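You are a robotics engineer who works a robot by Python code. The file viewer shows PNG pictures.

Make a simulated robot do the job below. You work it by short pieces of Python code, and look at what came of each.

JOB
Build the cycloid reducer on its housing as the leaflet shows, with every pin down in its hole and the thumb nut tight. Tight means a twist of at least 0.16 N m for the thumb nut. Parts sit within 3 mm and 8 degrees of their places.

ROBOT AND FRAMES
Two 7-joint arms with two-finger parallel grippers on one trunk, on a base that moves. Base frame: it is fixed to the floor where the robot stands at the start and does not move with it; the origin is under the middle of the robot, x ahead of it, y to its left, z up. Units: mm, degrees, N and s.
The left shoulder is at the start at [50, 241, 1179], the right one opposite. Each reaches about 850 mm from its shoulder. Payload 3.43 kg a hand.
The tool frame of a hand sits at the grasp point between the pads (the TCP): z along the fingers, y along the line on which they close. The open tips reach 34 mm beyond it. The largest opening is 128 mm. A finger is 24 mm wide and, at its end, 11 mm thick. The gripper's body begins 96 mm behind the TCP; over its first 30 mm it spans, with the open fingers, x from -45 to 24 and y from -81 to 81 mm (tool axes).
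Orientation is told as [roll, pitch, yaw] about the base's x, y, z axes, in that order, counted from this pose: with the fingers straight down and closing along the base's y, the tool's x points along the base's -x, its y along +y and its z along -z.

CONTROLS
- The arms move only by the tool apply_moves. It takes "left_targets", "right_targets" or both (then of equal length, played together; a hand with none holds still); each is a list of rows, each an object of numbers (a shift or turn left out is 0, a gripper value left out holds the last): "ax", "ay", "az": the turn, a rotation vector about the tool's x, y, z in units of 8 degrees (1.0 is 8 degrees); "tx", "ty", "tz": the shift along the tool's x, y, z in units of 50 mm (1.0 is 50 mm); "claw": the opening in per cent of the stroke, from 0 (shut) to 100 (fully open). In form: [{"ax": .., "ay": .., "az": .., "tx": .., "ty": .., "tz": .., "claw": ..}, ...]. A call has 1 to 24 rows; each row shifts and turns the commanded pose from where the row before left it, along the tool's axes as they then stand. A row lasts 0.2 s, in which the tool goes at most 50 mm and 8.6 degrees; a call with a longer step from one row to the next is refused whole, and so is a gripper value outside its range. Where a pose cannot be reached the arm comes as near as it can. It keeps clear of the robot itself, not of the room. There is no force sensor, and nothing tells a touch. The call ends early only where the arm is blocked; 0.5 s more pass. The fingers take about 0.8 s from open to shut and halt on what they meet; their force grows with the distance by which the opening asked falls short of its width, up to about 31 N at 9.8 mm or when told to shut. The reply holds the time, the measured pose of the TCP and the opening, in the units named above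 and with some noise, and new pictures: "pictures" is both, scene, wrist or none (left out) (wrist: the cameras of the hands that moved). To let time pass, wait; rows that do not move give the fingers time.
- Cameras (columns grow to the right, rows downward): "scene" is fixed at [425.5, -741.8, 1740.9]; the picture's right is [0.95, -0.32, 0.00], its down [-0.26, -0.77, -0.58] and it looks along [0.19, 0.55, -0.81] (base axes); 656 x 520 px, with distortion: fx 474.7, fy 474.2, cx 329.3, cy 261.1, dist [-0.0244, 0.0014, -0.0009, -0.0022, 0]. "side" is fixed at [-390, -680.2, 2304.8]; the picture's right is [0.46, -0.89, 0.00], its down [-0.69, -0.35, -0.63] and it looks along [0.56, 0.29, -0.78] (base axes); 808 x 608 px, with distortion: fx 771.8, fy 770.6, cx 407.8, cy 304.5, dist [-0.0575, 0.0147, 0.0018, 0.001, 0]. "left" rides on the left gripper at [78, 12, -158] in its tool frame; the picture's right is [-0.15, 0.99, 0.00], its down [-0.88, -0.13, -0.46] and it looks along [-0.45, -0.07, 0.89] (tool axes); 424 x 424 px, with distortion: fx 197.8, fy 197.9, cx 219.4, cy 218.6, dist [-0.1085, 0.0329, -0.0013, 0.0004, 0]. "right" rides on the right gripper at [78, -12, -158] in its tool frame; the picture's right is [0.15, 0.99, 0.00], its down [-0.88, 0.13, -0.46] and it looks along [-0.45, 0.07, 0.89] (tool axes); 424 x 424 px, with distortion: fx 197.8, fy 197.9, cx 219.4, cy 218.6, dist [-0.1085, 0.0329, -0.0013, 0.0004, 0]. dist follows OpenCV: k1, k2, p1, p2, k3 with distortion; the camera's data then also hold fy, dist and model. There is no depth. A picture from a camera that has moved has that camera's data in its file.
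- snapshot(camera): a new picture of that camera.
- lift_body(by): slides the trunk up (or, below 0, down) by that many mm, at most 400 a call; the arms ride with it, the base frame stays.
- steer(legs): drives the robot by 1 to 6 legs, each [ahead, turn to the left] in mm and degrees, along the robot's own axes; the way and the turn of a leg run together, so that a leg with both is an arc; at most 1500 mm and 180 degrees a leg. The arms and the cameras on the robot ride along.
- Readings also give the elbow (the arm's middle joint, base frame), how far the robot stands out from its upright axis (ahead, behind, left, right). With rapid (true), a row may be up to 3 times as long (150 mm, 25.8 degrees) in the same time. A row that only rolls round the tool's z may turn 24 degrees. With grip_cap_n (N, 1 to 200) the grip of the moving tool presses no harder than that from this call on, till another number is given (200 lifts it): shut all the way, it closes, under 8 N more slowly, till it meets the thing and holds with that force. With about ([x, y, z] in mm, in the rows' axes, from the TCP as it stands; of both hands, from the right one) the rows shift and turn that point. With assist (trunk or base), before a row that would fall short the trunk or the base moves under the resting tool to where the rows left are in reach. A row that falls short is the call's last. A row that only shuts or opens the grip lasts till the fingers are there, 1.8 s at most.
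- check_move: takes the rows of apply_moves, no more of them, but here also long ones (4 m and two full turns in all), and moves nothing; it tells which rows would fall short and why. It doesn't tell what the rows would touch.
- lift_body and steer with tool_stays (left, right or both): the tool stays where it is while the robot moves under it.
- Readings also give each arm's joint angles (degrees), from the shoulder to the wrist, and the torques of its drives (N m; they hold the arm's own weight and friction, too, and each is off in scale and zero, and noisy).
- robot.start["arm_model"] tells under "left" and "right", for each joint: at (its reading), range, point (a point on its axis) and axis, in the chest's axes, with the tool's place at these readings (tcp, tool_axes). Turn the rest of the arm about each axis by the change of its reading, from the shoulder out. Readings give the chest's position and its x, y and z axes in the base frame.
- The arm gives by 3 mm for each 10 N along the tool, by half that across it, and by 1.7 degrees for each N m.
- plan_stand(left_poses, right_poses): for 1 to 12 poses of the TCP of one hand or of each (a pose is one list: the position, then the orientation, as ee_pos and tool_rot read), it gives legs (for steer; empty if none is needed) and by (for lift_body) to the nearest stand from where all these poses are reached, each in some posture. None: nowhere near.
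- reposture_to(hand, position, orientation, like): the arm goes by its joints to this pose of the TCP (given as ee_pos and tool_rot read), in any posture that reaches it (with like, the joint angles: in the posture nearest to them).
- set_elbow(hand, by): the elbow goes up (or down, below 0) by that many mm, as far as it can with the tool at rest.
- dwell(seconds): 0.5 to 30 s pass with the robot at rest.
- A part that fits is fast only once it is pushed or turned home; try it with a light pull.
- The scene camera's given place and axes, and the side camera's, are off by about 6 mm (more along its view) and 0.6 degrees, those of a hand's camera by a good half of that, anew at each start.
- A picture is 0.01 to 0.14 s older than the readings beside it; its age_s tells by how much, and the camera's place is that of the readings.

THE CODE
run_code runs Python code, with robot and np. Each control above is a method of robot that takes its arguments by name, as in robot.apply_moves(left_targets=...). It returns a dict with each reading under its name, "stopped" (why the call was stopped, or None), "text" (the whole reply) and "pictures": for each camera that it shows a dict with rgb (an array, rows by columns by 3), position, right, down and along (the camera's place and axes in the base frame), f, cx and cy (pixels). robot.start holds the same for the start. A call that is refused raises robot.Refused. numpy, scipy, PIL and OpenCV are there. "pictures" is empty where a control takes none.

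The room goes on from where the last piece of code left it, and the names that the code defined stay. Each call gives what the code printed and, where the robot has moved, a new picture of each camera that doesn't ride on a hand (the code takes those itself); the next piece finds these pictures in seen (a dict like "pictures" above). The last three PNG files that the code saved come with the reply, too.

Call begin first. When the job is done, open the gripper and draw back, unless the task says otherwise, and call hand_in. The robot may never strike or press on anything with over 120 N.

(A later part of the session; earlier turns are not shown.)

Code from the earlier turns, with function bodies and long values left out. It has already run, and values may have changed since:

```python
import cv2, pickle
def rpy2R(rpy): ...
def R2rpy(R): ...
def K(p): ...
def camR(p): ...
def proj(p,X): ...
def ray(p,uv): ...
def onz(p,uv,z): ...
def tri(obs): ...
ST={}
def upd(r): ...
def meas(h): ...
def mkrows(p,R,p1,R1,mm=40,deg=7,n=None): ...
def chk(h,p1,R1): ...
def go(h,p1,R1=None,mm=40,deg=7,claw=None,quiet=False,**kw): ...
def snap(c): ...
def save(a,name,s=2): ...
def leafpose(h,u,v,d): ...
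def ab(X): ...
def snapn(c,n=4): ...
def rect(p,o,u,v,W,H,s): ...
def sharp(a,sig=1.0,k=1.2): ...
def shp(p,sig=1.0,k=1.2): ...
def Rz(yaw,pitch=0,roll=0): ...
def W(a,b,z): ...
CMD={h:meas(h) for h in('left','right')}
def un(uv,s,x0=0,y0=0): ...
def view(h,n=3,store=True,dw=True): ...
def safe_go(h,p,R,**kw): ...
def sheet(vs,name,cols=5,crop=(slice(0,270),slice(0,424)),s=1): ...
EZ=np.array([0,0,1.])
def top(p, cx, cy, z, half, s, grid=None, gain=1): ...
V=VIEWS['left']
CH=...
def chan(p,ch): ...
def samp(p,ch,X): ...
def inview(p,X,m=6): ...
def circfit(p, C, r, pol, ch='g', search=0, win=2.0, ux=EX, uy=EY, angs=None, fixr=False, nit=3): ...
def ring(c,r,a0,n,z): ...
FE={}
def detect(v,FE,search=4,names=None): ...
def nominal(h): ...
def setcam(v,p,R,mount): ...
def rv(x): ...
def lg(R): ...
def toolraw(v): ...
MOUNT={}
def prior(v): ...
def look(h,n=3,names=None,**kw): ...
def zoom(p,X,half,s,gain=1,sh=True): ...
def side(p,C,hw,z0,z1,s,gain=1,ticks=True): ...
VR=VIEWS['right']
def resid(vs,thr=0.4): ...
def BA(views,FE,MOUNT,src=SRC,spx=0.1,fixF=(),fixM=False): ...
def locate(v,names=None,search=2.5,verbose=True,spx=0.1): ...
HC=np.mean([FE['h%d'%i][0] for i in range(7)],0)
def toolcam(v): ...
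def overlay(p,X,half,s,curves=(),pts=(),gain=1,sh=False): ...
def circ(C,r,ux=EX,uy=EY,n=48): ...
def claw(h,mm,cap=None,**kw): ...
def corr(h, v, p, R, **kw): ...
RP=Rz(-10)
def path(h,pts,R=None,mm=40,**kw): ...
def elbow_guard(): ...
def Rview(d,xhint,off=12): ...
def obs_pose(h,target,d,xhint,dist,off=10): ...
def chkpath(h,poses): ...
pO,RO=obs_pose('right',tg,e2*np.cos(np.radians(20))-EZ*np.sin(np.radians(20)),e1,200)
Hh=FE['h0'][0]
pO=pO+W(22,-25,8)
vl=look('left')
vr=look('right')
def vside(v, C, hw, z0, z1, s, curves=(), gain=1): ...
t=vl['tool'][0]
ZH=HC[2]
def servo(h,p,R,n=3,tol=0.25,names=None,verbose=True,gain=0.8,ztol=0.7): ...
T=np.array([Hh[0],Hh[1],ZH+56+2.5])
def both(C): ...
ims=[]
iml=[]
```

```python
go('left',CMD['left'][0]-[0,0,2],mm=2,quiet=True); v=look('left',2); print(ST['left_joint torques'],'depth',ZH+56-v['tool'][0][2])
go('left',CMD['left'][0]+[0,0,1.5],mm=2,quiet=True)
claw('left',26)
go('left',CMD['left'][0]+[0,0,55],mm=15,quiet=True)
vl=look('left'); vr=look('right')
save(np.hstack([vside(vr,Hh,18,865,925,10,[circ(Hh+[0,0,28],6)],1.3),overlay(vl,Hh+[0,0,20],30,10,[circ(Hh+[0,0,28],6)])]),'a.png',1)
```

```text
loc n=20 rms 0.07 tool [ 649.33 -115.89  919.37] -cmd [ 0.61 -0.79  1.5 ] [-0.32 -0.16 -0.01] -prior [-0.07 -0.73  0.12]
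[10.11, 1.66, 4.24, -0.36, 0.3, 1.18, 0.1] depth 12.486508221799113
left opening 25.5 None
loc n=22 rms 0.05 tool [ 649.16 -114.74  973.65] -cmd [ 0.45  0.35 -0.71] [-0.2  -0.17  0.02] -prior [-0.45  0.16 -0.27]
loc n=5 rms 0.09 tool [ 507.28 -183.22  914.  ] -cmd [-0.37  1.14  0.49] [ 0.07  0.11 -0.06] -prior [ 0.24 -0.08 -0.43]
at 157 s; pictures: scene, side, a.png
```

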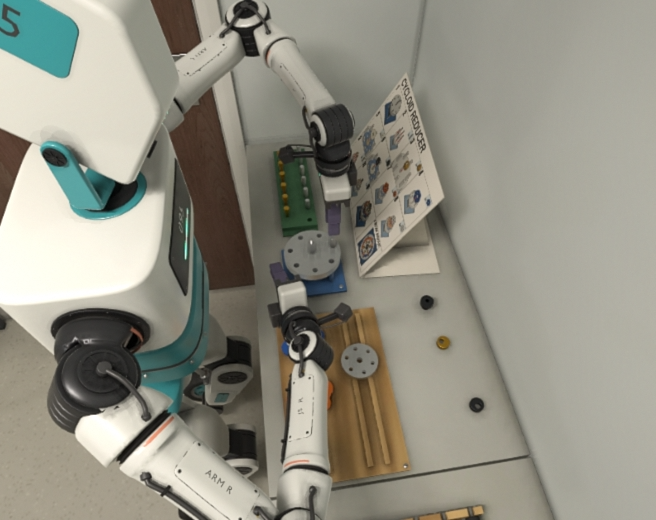

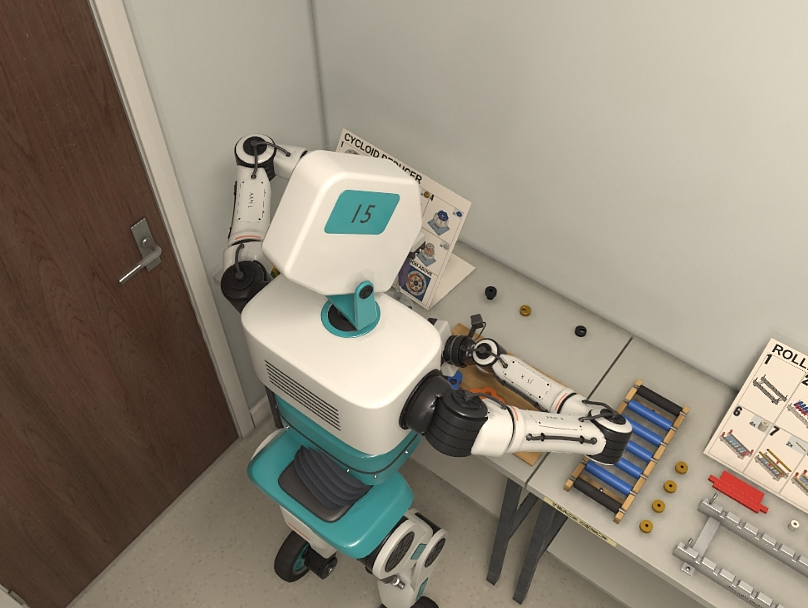

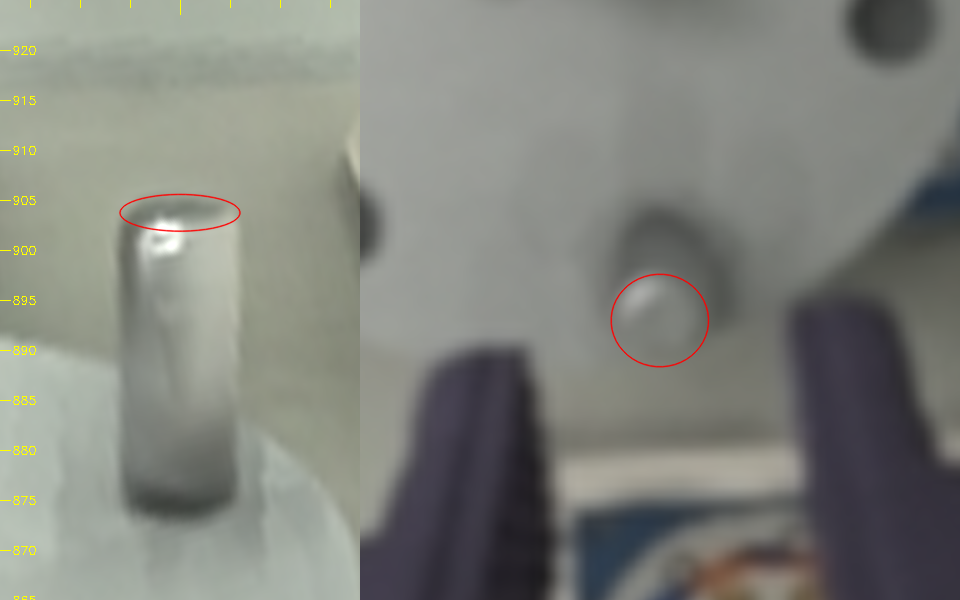

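```python
HOLES=[FE['h%d'%i][0].copy() for i in range(7)]
del FE['h0']
CH['gr']=np.array([0,1.,0])
FE['r0']=[np.array([636.65,25.68,815.5]),6.0,1,'gr']
rk=[]
for a,b,z in [(660,150,930),(690,230,915),(680,320,910),(660,290,940)]:
    if safe_go('left',W(a,b,z),RP,quiet=True): elbow_guard(); rk.append(look('left')); print(list(rk[-1]['obs']),ST['stands out'])
fixed=[k for k in FE if k[0] in 'hbog']
BA(V[:21]+rk,FE,MOUNT,fixF=fixed,fixM=True)
for k in FE:
    if k[0] in 'spr': print(k,FE[k][0])
sheet(rk,'a.png',2,s=2)
```

```text
loc n=15 rms 0.08 tool [674.52  32.83 929.5 ] -cmd [-1.5  -0.28 -0.5 ] [-0.06 -0.05  0.  ] -prior [-1.14 -0.12 -0.04]
['h1', 'h2', 'h3', 'h4', 'h5', 'h6', 'p0', 'p1', 'p2', 'p3', 's2', 's3', 's4', 's5', 'r0'] [448.0, 280.0, 587.0, 493.0]
loc n=13 rms 0.10 tool [719.86 107.12 915.58] -cmd [0.4  0.44 0.58] [-0.06 -0.04  0.05] -prior [-0.1   0.76  0.49]
['h1', 'h2', 'p0', 'p1', 'p2', 'p3', 'p4', 's3', 's4', 's5', 'p5', 's6', 'r0'] [477.0, 280.0, 594.0, 493.0]
loc n=10 rms 0.35 tool [727.05 197.61 908.73] -cmd [ 1.81  0.55 -1.27] [-0.03 -0.07  0.08] -prior [ 0.24  0.84 -0.9 ]
['p1', 'p2', 'p3', 'p4', 's1', 's2', 's5', 'p5', 's6', 'r0'] [466.0, 280.0, 598.0, 493.0]
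loc n=13 rms 0.24 tool [701.24 170.9  939.56] -cmd [ 0.91 -0.08 -0.44] [-0.1  -0.03  0.04] -prior [0.51 0.29 0.36]
['h1', 'p0', 'p1', 'p2', 'p3', 'p4', 's1', 's2', 's4', 's5', 'p5', 's6', 'r0'] [446.0, 280.0, 604.0, 493.0]
mount delta [ 0.  0.  0. -0. -0.  0.] sd [0. 0. 0. 0. 0. 0.] px rms 0.062 last step 0.002
left cmd mean [ 0.41 -0.07 -0.18 -0.02 -0.05 -0.07] sd [0.96 0.66 0.63 0.12 0.14 0.13]
left meas mean [ 0.36 -0.42 -0.33  0.02  0.    0.01] sd [0.56 0.73 0.55 0.06 0.05 0.06]
left raw mean [-0.66  0.65  0.45 -0.    0.02  0.01] sd [0.69 0.57 0.65 0.05 0.05 0.05]
p0 [586.28  56.53 845.15]
p1 [593.93  97.92 845.15]
p2 [601.62 139.35 844.98]
p3 [609.37 180.7  845.31]
p4 [617.02 222.15 845.27]
s1 [644.24  67.14 843.71]
s2 [651.92 108.39 843.75]
s3 [659.66 150.04 843.25]
s4 [667.39 191.42 843.12]
s5 [674.97 232.71 843.44]
p5 [624.76 263.27 845.99]
s6 [682.78 274.39 843.02]
r0 [636.47  25.76 815.63]
at 163 s; pictures: scene, side, a.png
```

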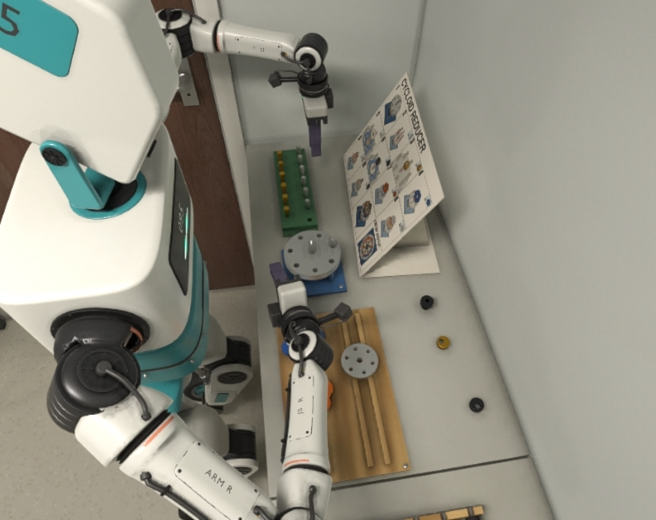

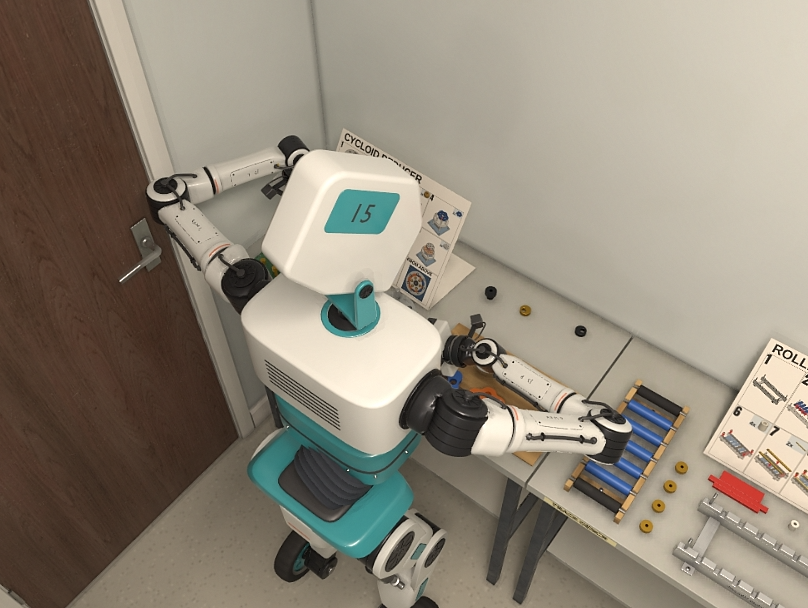

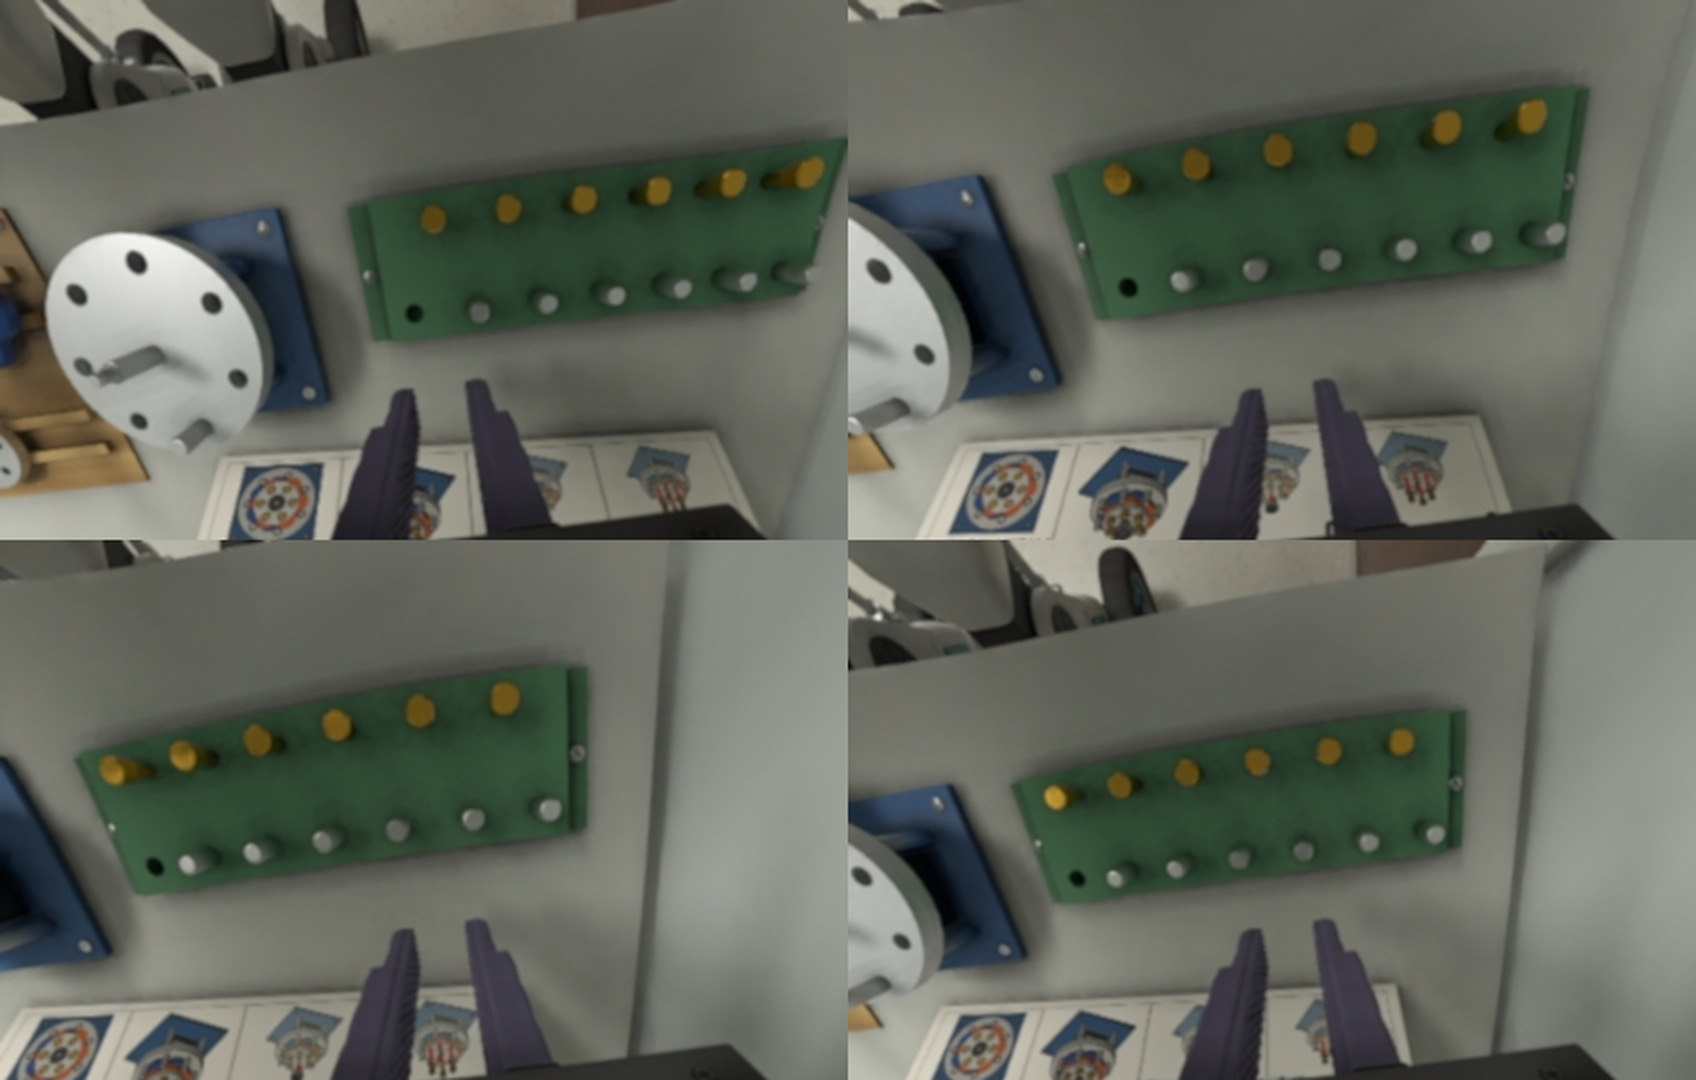

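```python
SP=[np.array([636.53+7.7*i,25.7+41.42*i,843.5]) for i in range(7)]
PP=[np.array([586.26+7.7*i,56.52+41.4*i,845.15]) for i in range(6)]
for i in range(6): FE['p%d'%i][0]=PP[i].copy()
for i in range(1,7): FE['s%d'%i][0]=SP[i].copy()
LOG=[]
def pick_pin(X,key,R,dz=16,cap=25,hole=None):
    z=max(CMD['left'][0][2],975)
    assert safe_go('left',[X[0],X[1],z],R,quiet=True); elbow_guard()
    go('left',X+[0,0,50],R,quiet=True)
    v=look('left',2,verbose=False); assert len(v['obs'])>=3
    T=X+[0,0,dz]; corr('left',v,T,R,mm=12)
    FE.pop(key,None)
    v=servo('left',T,R,n=4,tol=0.45)
    claw('left',0,cap=cap); v1=look('left',2,verbose=False)
    off=v1['tool'][1].T@(X-v1['tool'][0]); print(' pin top in tool',off)
    path('left',[(CMD['left'][0]+[0,0,24],8),np.r_[CMD['left'][0][:2],995]])
    print(' opening',ST['left_opening'],'out',ST['stands out'])
    if hole: FE[hole[0]]=[np.r_[X[:2],815.6],hole[1],1,'gr']
    return off
def put_steel(i,off):
    Hh=HOLES[i]; L=off[2]+40
    xy=(Hh-RP@np.array([off[0],0,0]))[:2]
    assert safe_go('left',np.r_[xy,995],RP,quiet=True)
    go('left',np.r_[xy,ZH+L+14],quiet=True); v=look('left',2,verbose=False)
    T=np.r_[xy,ZH+L+2.5]; corr('left',v,T,RP,mm=6)
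    FE.pop('h%d'%i,None)
    v=servo('left',T,RP,n=8,tol=0.3); e0=v['tool'][0]-v['cmd'][0]
    vr=look('right',2,verbose=False); im=[vside(vr,Hh,18,865,925,8,[circ(Hh,6.2)],1.3)]
    ok=False
    for dz in (6,5,5):
        go('left',CMD['left'][0]-[0,0,dz],mm=2,quiet=True); v=look('left',2,verbose=False)
        depth=ZH+L-v['tool'][0][2]; lag=(v['tool'][0]-v['cmd'][0]-e0)[2]
        print('  depth %.1f lag %.1f'%(depth,lag),v['tool'][0][:2]-xy)
        if lag>1.8 and depth<11.3: print('BLOCKED'); break
    else: ok=depth>11.5
    if ok:
        go('left',CMD['left'][0]+[0,0,max(0,lag-0.3)],quiet=True); claw('left',26)
        path('left',[(CMD['left'][0]+[0,0,24],12),np.r_[CMD['left'][0][:2],980]])
    vr=look('right',2,verbose=False); im.append(vside(vr,Hh,18,865,925,8,[circ(Hh+[0,0,27.6],6)],1.3))
    LOG.append(np.vstack(im)); return ok
off=pick_pin(SP[1],'s1',RP,hole=('r1',6.0))
print(put_steel(1,off)); save(np.hstack(LOG),'a.png',1)
```

```text
servo it4 n=9 err [ 0.22 -0.61  0.24] [-0.05 -0.09  0.04] tool-cmd [ 1.05 -0.56 -1.21]
left opening 10.9 None
 pin top in tool [ 0.32  0.56 16.28]
 opening 10.9 out [413.0, 280.0, 602.0, 493.0]
 servo it8 n=21 err [-0.07 -0.45  0.3 ] [-0.09 -0.05  0.01] tool-cmd [ 0.2  -0.13 -0.4 ]
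  depth 3.5 lag -0.3 [ 0.08 -0.42]
  depth 8.2 lag 0.0 [ 0.15 -0.36]
  depth 12.3 lag 0.9 [-0.2  -0.23]
left opening 26.0 None
True
at 194 s; pictures: scene, side, a.png
```

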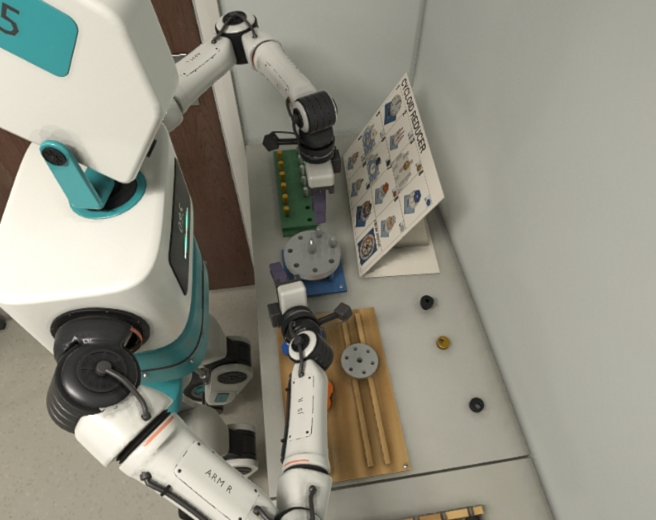

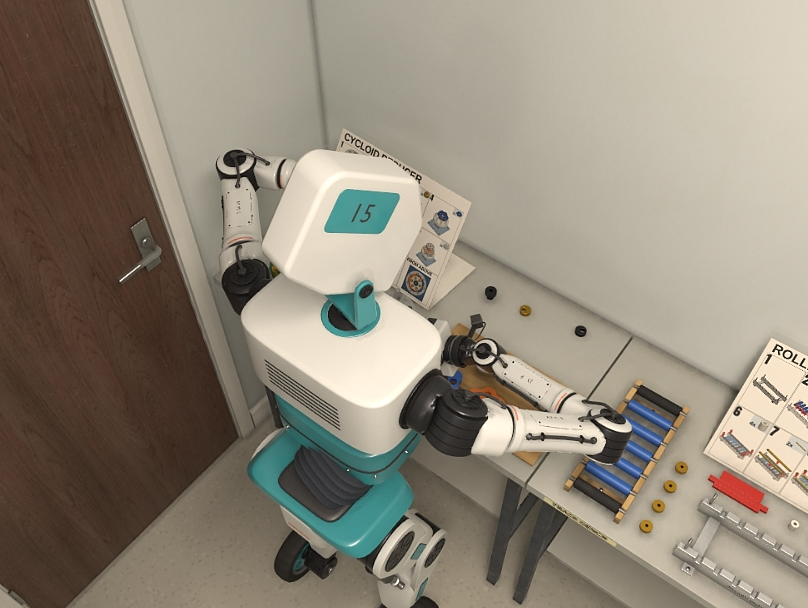

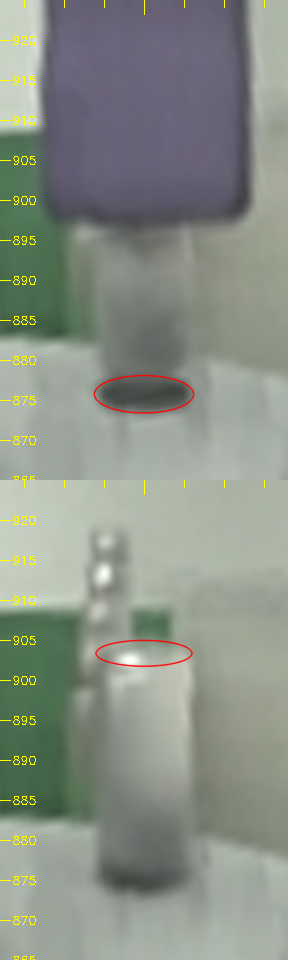

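```python
servo.__defaults__=(3,0.25,None,True,0.55,0.8)
LOG=[]
for s,hh in((2,6),(3,2),(4,5)):
    off=pick_pin(SP[s],'s%d'%s,RP,hole=('r%d'%s,6.0))
    if not 9.5<ST['left_opening']<12.5: print('bad grip'); break
    ok=put_steel(hh,off); print(s,hh,ok)
    if not ok: break
save(np.hstack(LOG),'a.png',1)
```

```text
servo it3 n=10 err [-0.22  0.36  0.21] [-0.04 -0.09  0.04] tool-cmd [ 0.47  0.12 -0.91]
left opening 10.5 None
 pin top in tool [-0.24 -0.21 16.23]
 opening 10.5 out [414.0, 280.0, 607.0, 494.0]
 servo it8 n=19 err [-0.19  0.7  -0.58] [-0.14 -0.09  0.01] tool-cmd [ 1.05  0.19 -1.75]
  depth 3.7 lag 0.4 [-0.38  0.39]
  depth 8.1 lag 0.9 [-0.54  0.02]
  depth 12.3 lag 1.8 [-0.34 -0.13]
left opening 25.6 None
2 6 True
elbow [ 352.07  389.15 1175.4 ] -> [ 351.2  382.6 1195.7] None
 servo it4 n=12 err [ 0.14 -0.36  0.46] [-0.23  0.1   0.05] tool-cmd [ 1.4  -0.17 -1.17]
left opening 10.5 None
 pin top in tool [ 0.14  0.38 16.39]
 opening 10.5 out [410.0, 280.0, 610.0, 495.0]
 servo it1 n=15 err [-0.23 -0.08 -0.01] [-0.21 -0.34  0.  ] tool-cmd [ 1.09  1.14 -1.6 ]
  depth 3.1 lag 0.5 [-0.47 -0.39]
  depth 7.9 lag 0.7 [-0.43 -0.35]
  depth 12.5 lag 1.0 [-0.57 -0.54]
left opening 25.9 None
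3 2 True
elbow [ 338.73  387.1  1181.6 ] -> [ 338.91  390.08 1190.3 ] None
 servo it4 n=10 err [ 0.13 -0.42 -0.05] [-0.32 -0.06 -0.  ] tool-cmd [ 1.6   0.87 -1.51]
left opening 10.8 None
 pin top in tool [-0.35  0.35 15.92]
 opening 10.8 out [409.0, 280.0, 607.0, 494.0]
 servo it4 n=13 err [-0.03  0.26  0.33] [-0.   -0.11  0.03] tool-cmd [ 0.56  0.01 -1.17]
  depth 3.5 lag -0.4 [-0.19  0.03]
  depth 8.4 lag -0.2 [ 0.06 -0.08]
  depth 12.4 lag 0.8 [0.14 0.14]
left opening 25.7 None
4 5 True
at 284 s; pictures: scene, side, a.png
```

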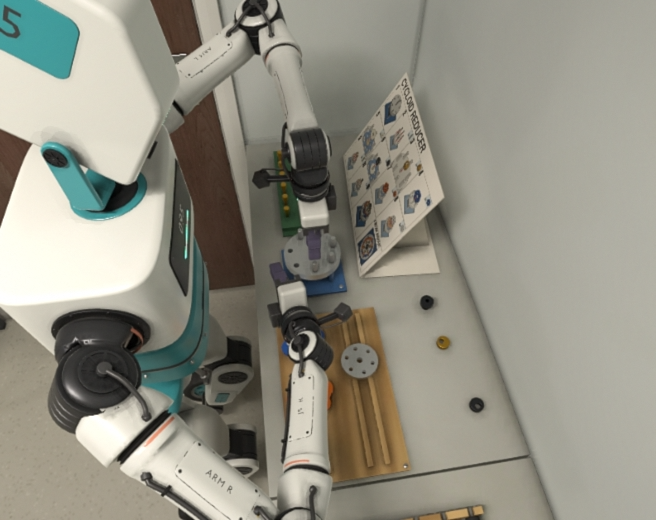

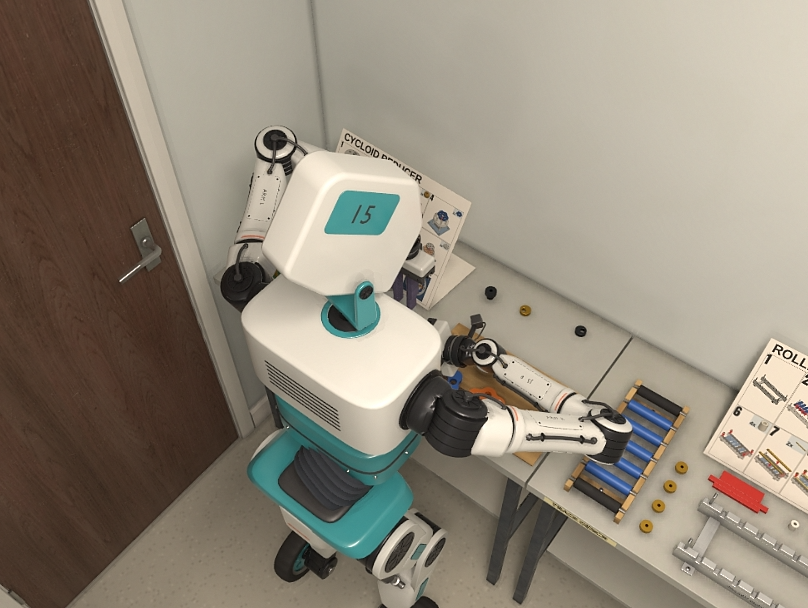

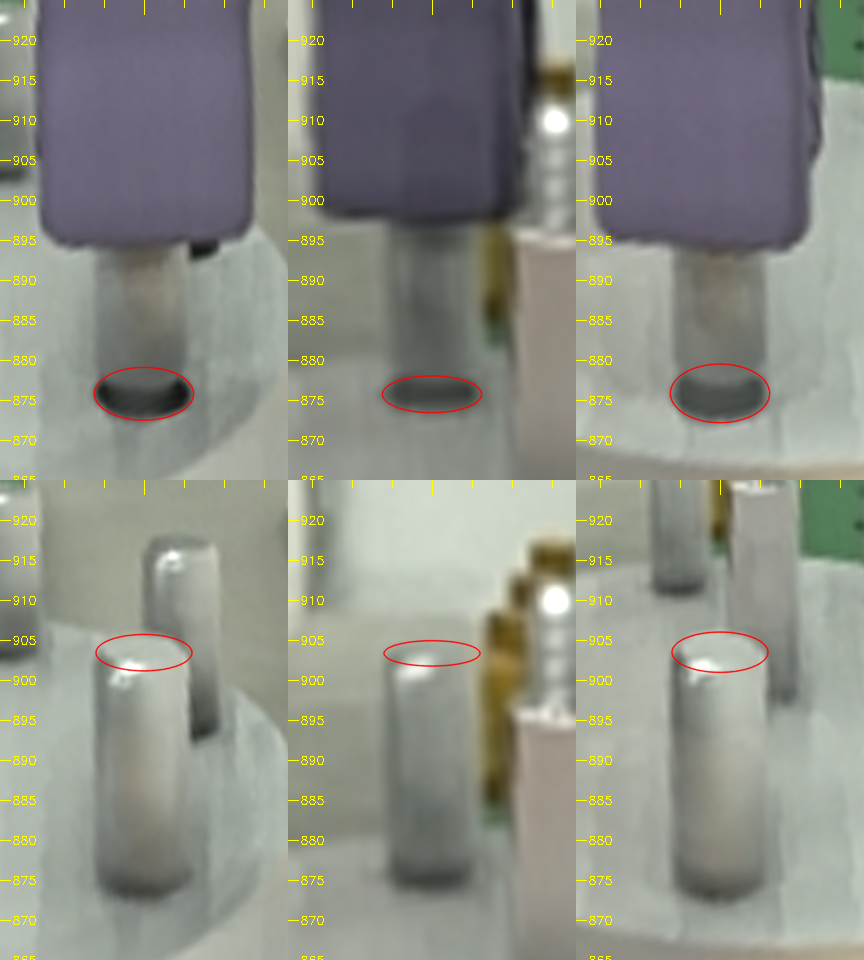

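```python
OBSPOSE=[v for v in VR if len(v.get('obs',{}))>=5][-1]['tool']
R80=Rz(80)
X=SP[5]
assert safe_go('left',[X[0],X[1],975],R80,quiet=True)
print(ab(np.array(ST['left_elbow'])),ST['stands out'],ST['left_joint angles'])
go('left',X+[0,0,70],R80,quiet=True)
print(ab(np.array(ST['left_elbow'])),ST['stands out'],ST['left_joint angles'])
v=look('left'); vr=view('right'); setcam(vr,*OBSPOSE,MOUNT['right'])
save(np.hstack([v['rgb'],np.rot90(vr['rgb'],-1)]),'a.png',2)
```

```text
[[ 328.22  388.5  1182.6 ]] [428.0, 280.0, 603.0, 494.0] [112.8, 90.8, -108.1, 101.7, -89.0, 94.7, -78.4]
[[ 327.19  390.35 1181.2 ]] [428.0, 280.0, 603.0, 494.0] [105.6, 90.6, -112.2, 101.9, -91.3, 83.7, -78.1]
loc n=11 rms 0.09 tool [674.49 233.24 910.52] -cmd [-0.54  0.44 -2.98] [-0.13 -0.    0.04] -prior [-0.46  0.15 -0.64]
at 289 s; pictures: scene, side, a.png
```

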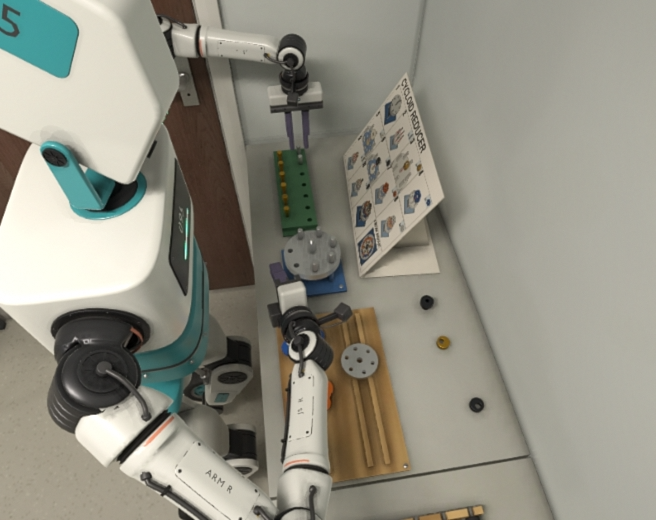

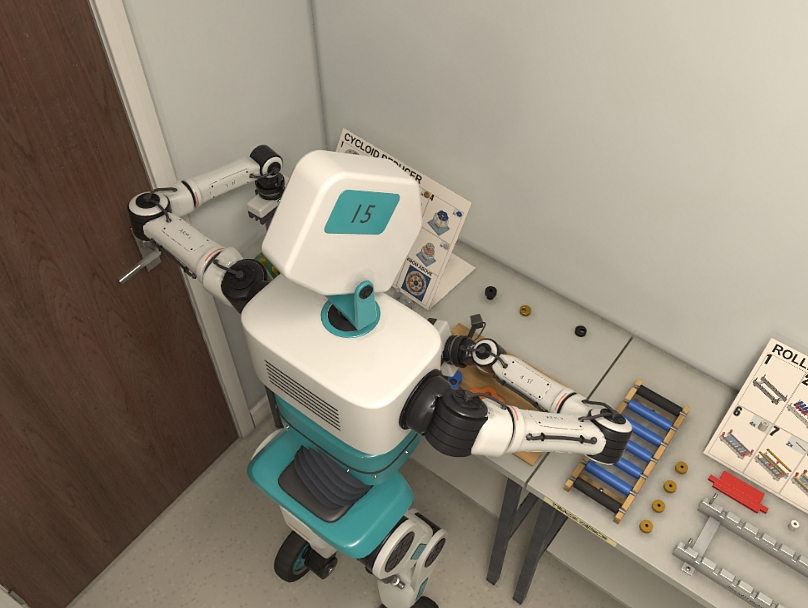

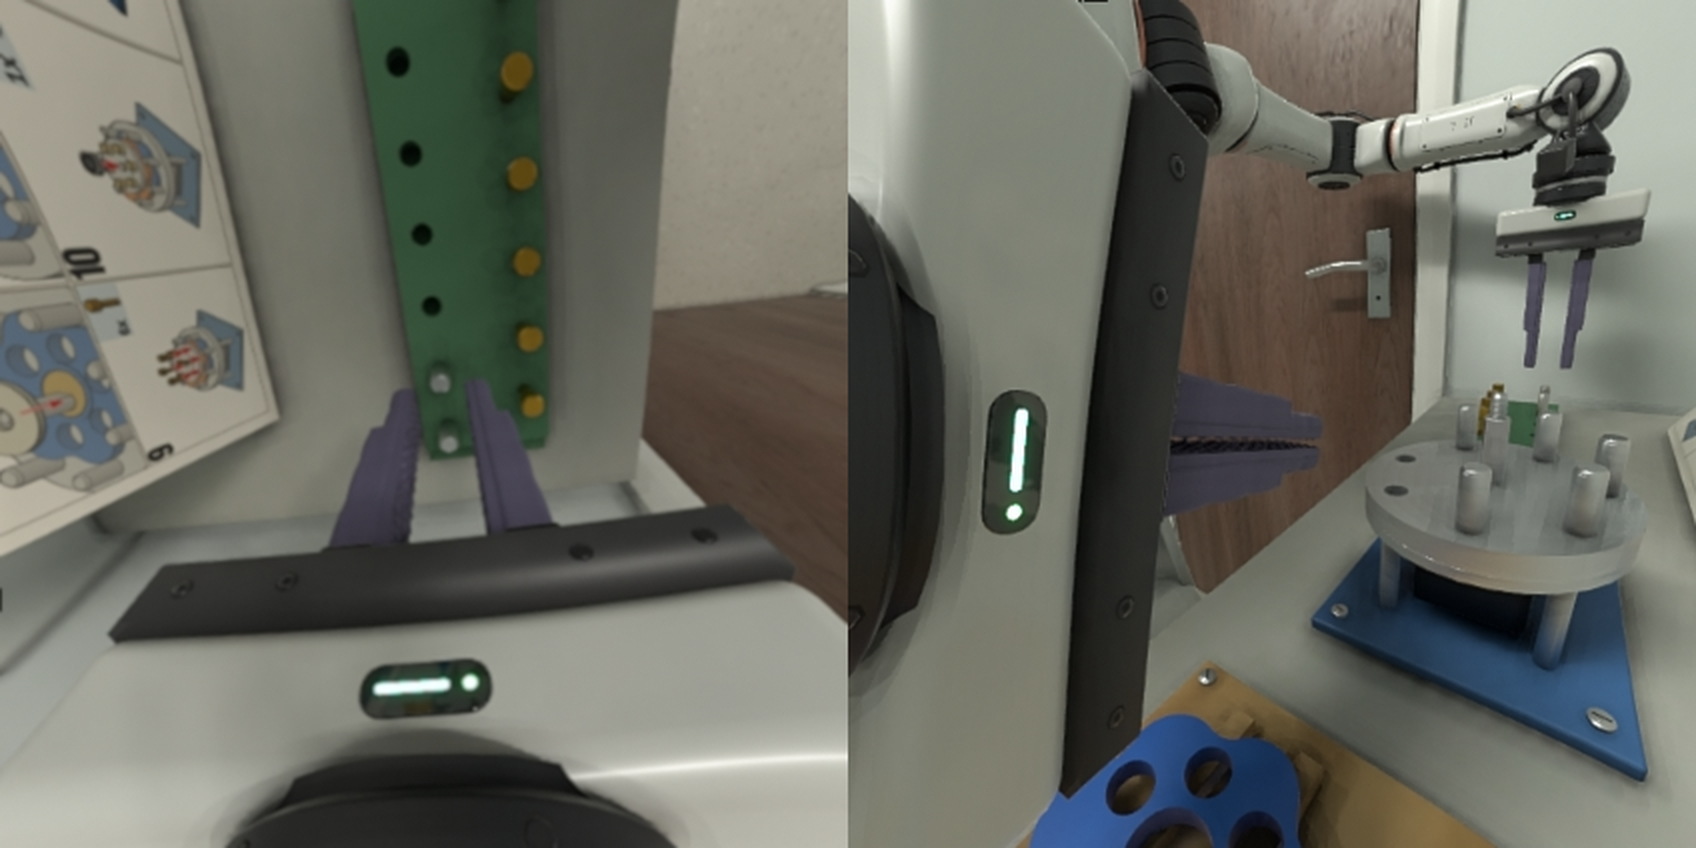

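```python
def sync(v):
    h=v['hand']; CMD[h]=(v['tool'][0].copy(),CMD[h][1]); v['cmd']=(CMD[h][0].copy(),CMD[h][1].copy()); return v
sync(v)
_look=look
OBSFIX={'right':OBSPOSE}
def look(h,n=3,names=None,**kw):
    if h in OBSFIX:
        v=view(h,n,store=False); return setcam(v,*OBSFIX[h],MOUNT[h])
    return locate(view(h,n),names,**kw)
def elbow_guard():
    E=ab(np.array(ST['left_elbow']))[0]
    if E[1]>330 and E[2]<1150:
        r=upd(robot.set_elbow(hand='left',by=float(1200-E[2]))); print('elbow',E,'->',ab(np.array(ST['left_elbow']))[0],r['stopped'])
LOG=[]
for s,hh in((5,3),(6,4)):
    off=pick_pin(SP[s],'s%d'%s,R80,hole=('r%d'%s,6.0))
    if not 9.5<ST['left_opening']<12.5: print('bad grip'); break
    assert safe_go('left',W(615,250,995),R80,quiet=True)
    ok=put_steel(hh,off); print(s,hh,ok)
    if not ok: break
    sync(look('left'))
save(np.hstack(LOG),'a.png',1)
```

```text
servo it2 n=7 err [ 0.04 -0.38 -0.42] [ 0.29  0.03 -0.02] tool-cmd [ 1.08  0.65 -0.07]
left opening 10.8 None
 pin top in tool [-0.25  0.13 15.53]
 opening 10.8 out [428.0, 280.0, 604.0, 494.0]
 servo it8 n=8 err [0.32 0.17 0.42] [ 0.25 -0.15  0.16] tool-cmd [ 1.55 -0.21  1.51]
  depth 4.1 lag -1.0 [ 0.18 -0.16]
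  depth 8.5 lag -0.4 [ 0.29 -0.31]
  depth 12.7 lag 0.3 [ 0.2  -0.47]
left opening 25.9 None
5 3 True
loc n=15 rms 0.07 tool [553.29 -98.14 979.91] -cmd [ 1.17 -0.4  -0.09] [ 0.07 -0.15 -0.18] -prior [-0.   -0.11 -0.41]
 servo it4 n=6 err [-0.43 -0.46  0.12] [ 0.06 -0.08 -0.09] tool-cmd [0.39 0.23 0.44]
left opening 10.6 None
 pin top in tool [-0.45 -0.36 16.13]
 opening 10.6 out [428.0, 280.0, 608.0, 494.0]
 servo it4 n=7 err [-0.14  0.22 -0.17] [ 0.2  -0.03  0.15] tool-cmd [-0.55  0.15  0.08]
  depth 3.3 lag 0.4 [ 0.17 -0.29]
  depth 8.2 lag 0.5 [ 0.36 -0.  ]
  depth 12.7 lag 1.0 [ 0.55 -0.17]
left opening 25.5 None
6 4 True
loc n=11 rms 0.06 tool [ 555.21 -141.95  978.66] -cmd [-0.13 -0.57 -1.34] [0.15 0.05 0.23] -prior [-0.81  0.24 -0.44]
at 353 s; pictures: scene, side, a.png
```

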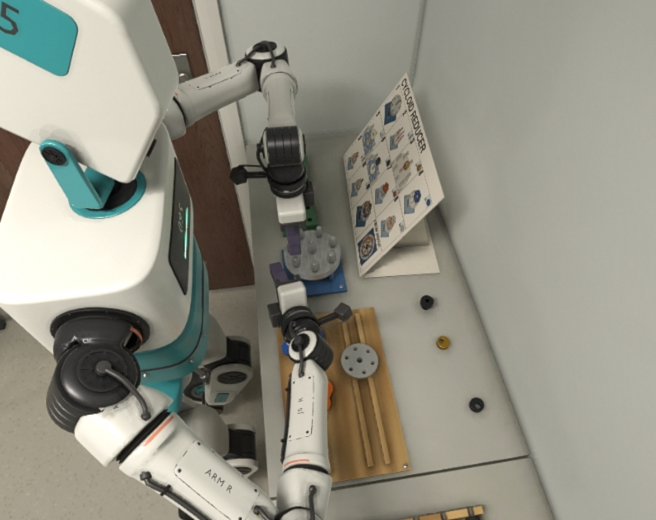

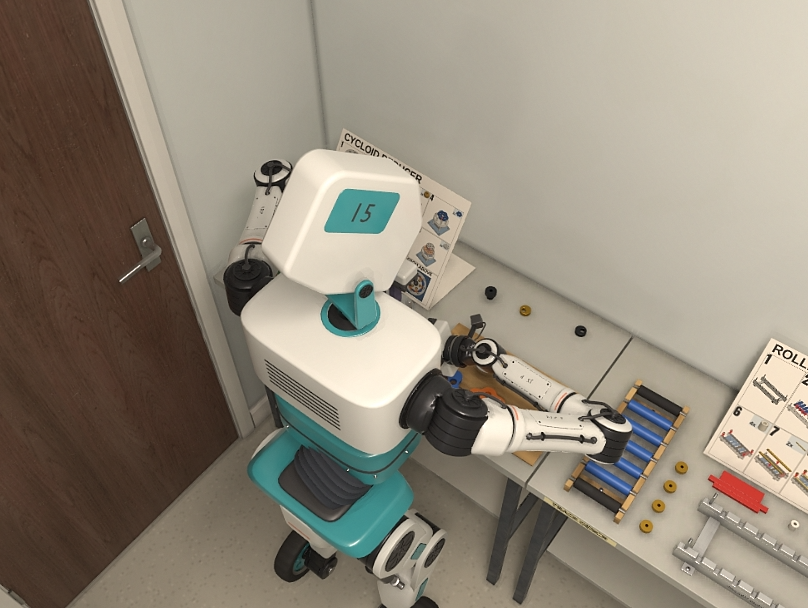

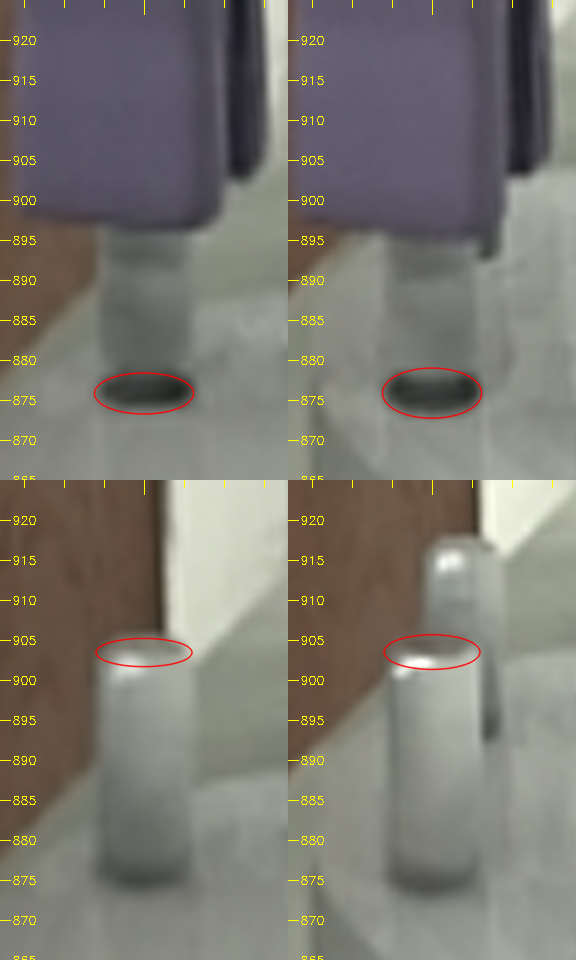

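```python
assert safe_go('left',W(600,230,1010),R80,quiet=True)
del OBSFIX['right']
for p,R in [(pO+W(0,-60,60),RO),(W(560,-280,1020),Rz(-180)),(W(600,-200,1000),Rz(-100))]:
    assert safe_go('right',p,R,quiet=True)
sync(look('right'))
def campose(h,c,R): return np.array(c,float)-R@MOUNT[h][0]
sh=[]
for da,db,z,yaw,pit in [(0,-10,1050,-100,0),(0,-35,1030,-100,0),(25,-30,1030,-100,0),(-25,-30,1030,-100,0)]:
    R=Rz(yaw,pit); p=campose('right',np.r_[HC[:2],0]+W(da,db,z),R); print(ab(p))
    if len(sh)==0: assert safe_go('right',p+[0,0,90],R,quiet=True)
    if safe_go('right',p,R,quiet=True): sh.append(look('right',6))
go('right',CMD['right'][0]+W(0,-30,110),quiet=True)
sheet(sh,'a.png',4,crop=(slice(0,300),slice(0,424)))
sheet([top(v,HC[0],HC[1],909.5,12,18,5,1.2) for v in sh]+[top(v,HC[0],HC[1],ZH,12,18,5,1.2) for v in sh],'b.png',4)
```

```text
loc n=13 rms 0.07 tool [ 554.94 -299.26  999.29] -cmd [-1.22  1.89 -0.71] [ 0.03 -0.07 -0.06] -prior [-0.26  0.43 -0.76]
[[621.05 -96.61 890.8 ]]
loc n=2 rms 0.03 tool [ 595.02 -201.73  890.77] -cmd [ 0.17  1.25 -0.03] [-0.01 -0.11 -0.09] -prior [-0.13 -0.1   0.08]
[[ 621.05 -121.61  870.8 ]]
loc n=3 rms 0.04 tool [ 591.52 -226.48  869.95] -cmd [ 1.02  1.13 -0.85] [-0.01 -0.13 -0.12] -prior [ 0.66  0.37 -0.51]
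[[ 646.05 -116.61  870.8 ]]
loc n=3 rms 0.06 tool [ 616.4  -226.86  871.02] -cmd [0.41 0.16 0.22] [-0.06 -0.14 -0.12] -prior [-0.1   0.17 -0.34]
[[ 596.05 -116.61  870.8 ]]
loc n=2 rms 0.04 tool [ 567.21 -216.77  871.09] -cmd [0.46 1.57 0.29] [ 0.01 -0.09 -0.1 ] -prior [-0.23  0.41 -0.16]
at 372 s; pictures: scene, side, a.png, b.png
```

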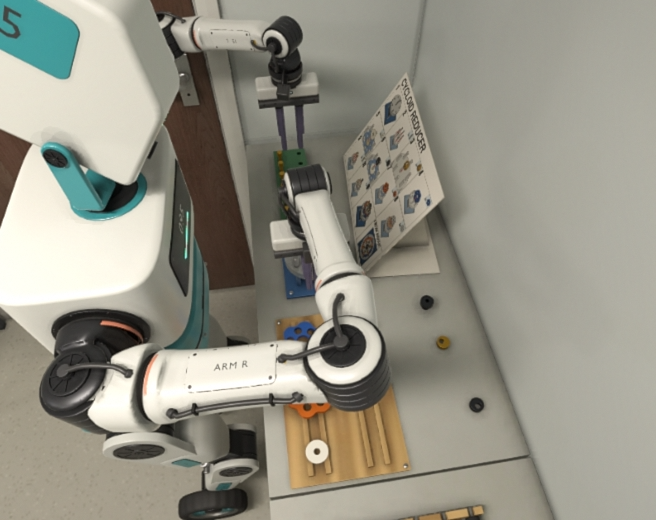

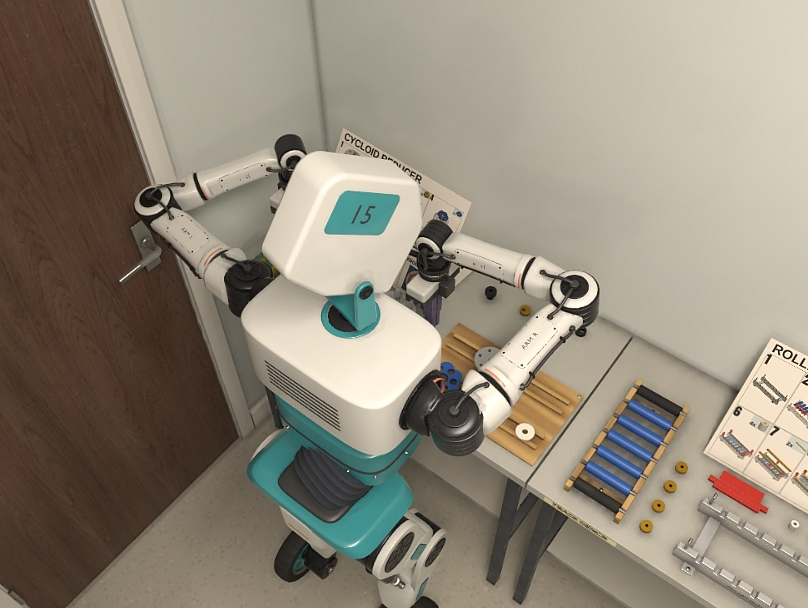

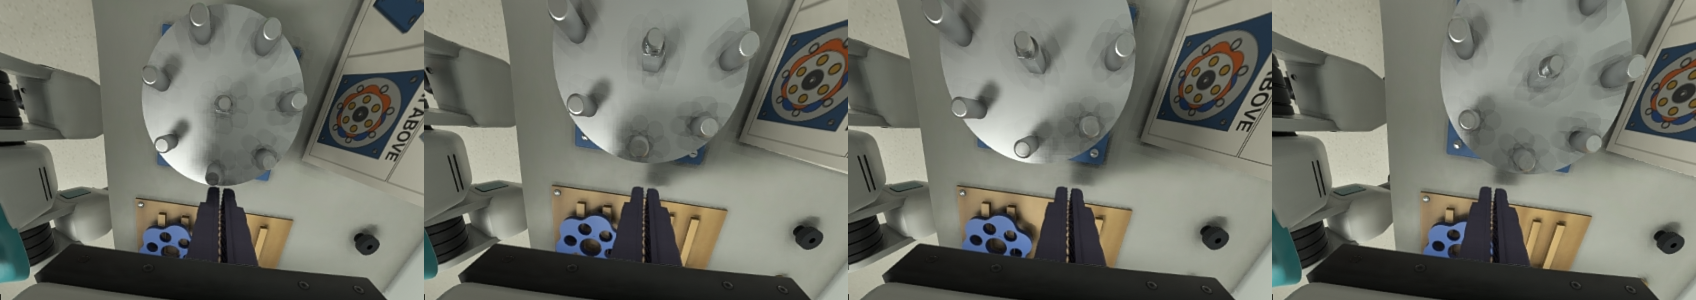

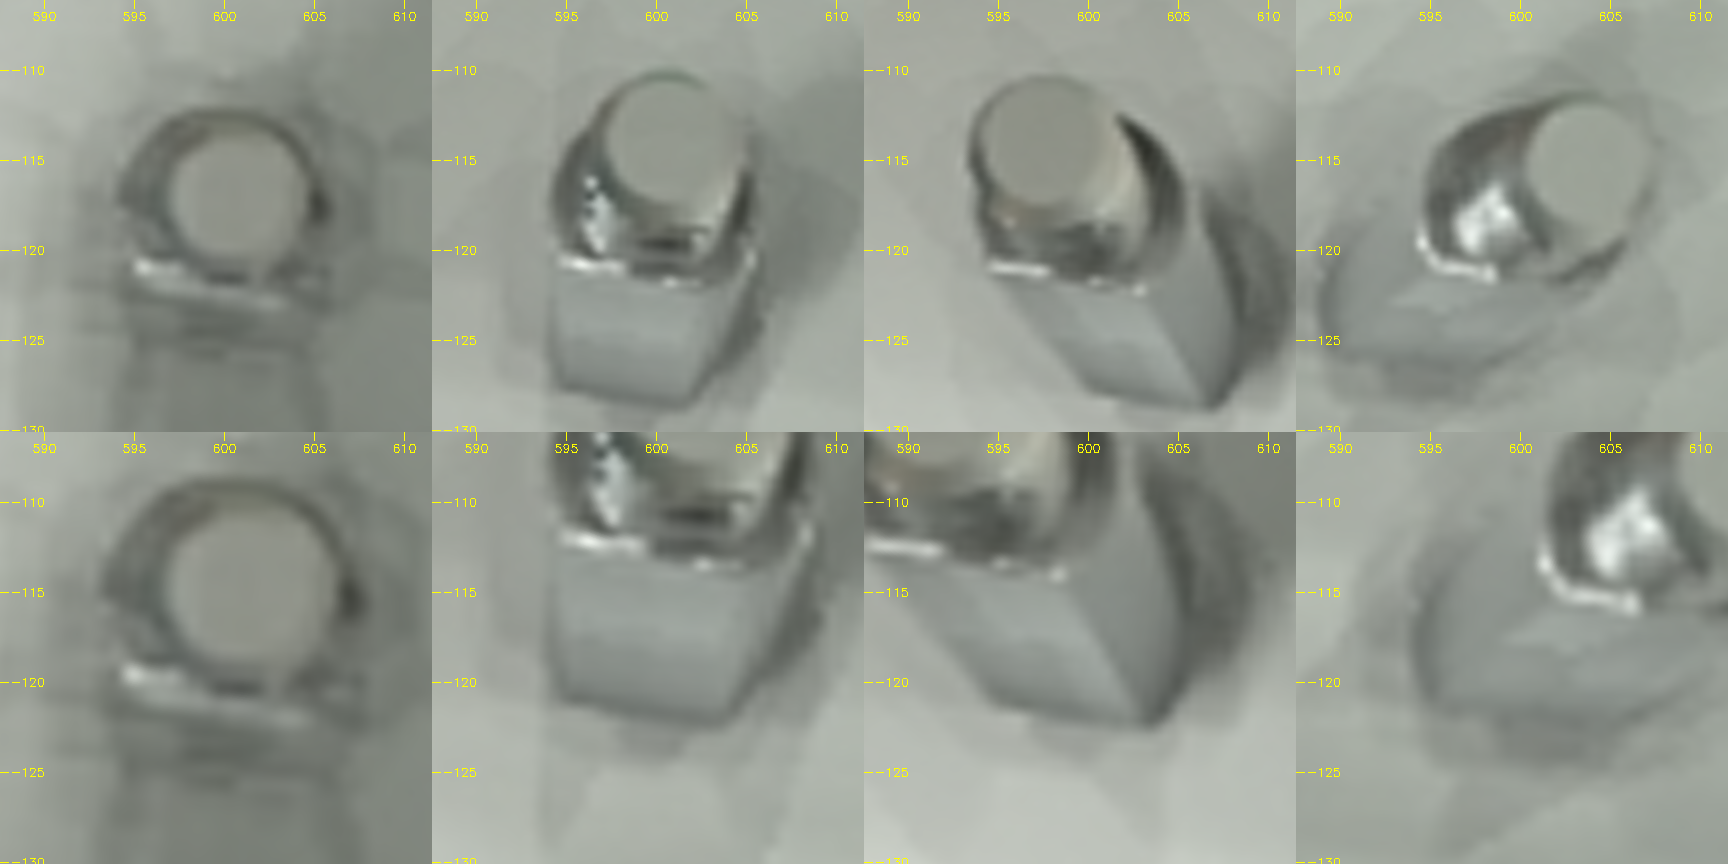

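```python
FLAT=-100.6
def Rt(yaw,tilt):  # yaw about vertical, then lean so the fingers swing toward tool -x
    return Rz(yaw)@rv([0,-tilt,0])
print(Rt(-190,15)[:,2])
far=[]
assert safe_go('right',W(660,-260,1000),Rz(-170),quiet=True)
for a,b,z,yaw,tl in [(800,-260,1120,-190,0),(830,-330,1080,-190,0),(820,-240,1060,-150,0)]:
    R=Rt(yaw,tl); p=campose('right',W(a,b,z),R)
    if safe_go('right',p,R,quiet=True): far.append(look('right',3)); print(ST['right_joint angles'])
sheet(far,'a.png',2,s=2)
```

```text
[-0.25  0.04 -0.97]
loc n=4 rms 0.05 tool [ 667.47 -394.23  961.29] -cmd [-0.17 -2.19  0.49] [-0.19  0.06  0.31] -prior [-0.26 -0.96  0.56]
[102.2, 27.5, -103.0, 94.7, -79.7, 82.1, 64.5]
loc n=6 rms 0.03 tool [ 684.56 -467.3   921.97] -cmd [-0.46 -1.1   1.17] [ 0.2  -0.09 -0.15] -prior [-0.54 -0.53 -0.19]
[99.2, 34.9, -106.8, 91.0, -82.5, 78.2, 53.9]
loc n=11 rms 0.05 tool [ 706.99 -425.07  901.34] -cmd [ 0.51 -0.31  0.54] [-0.   -0.05  0.21] -prior [ 0.68 -1.04 -0.11]
[94.7, 26.4, -104.8, 84.0, -84.4, 77.9, 15.7]
at 379 s; pictures: scene, side, a.png
```

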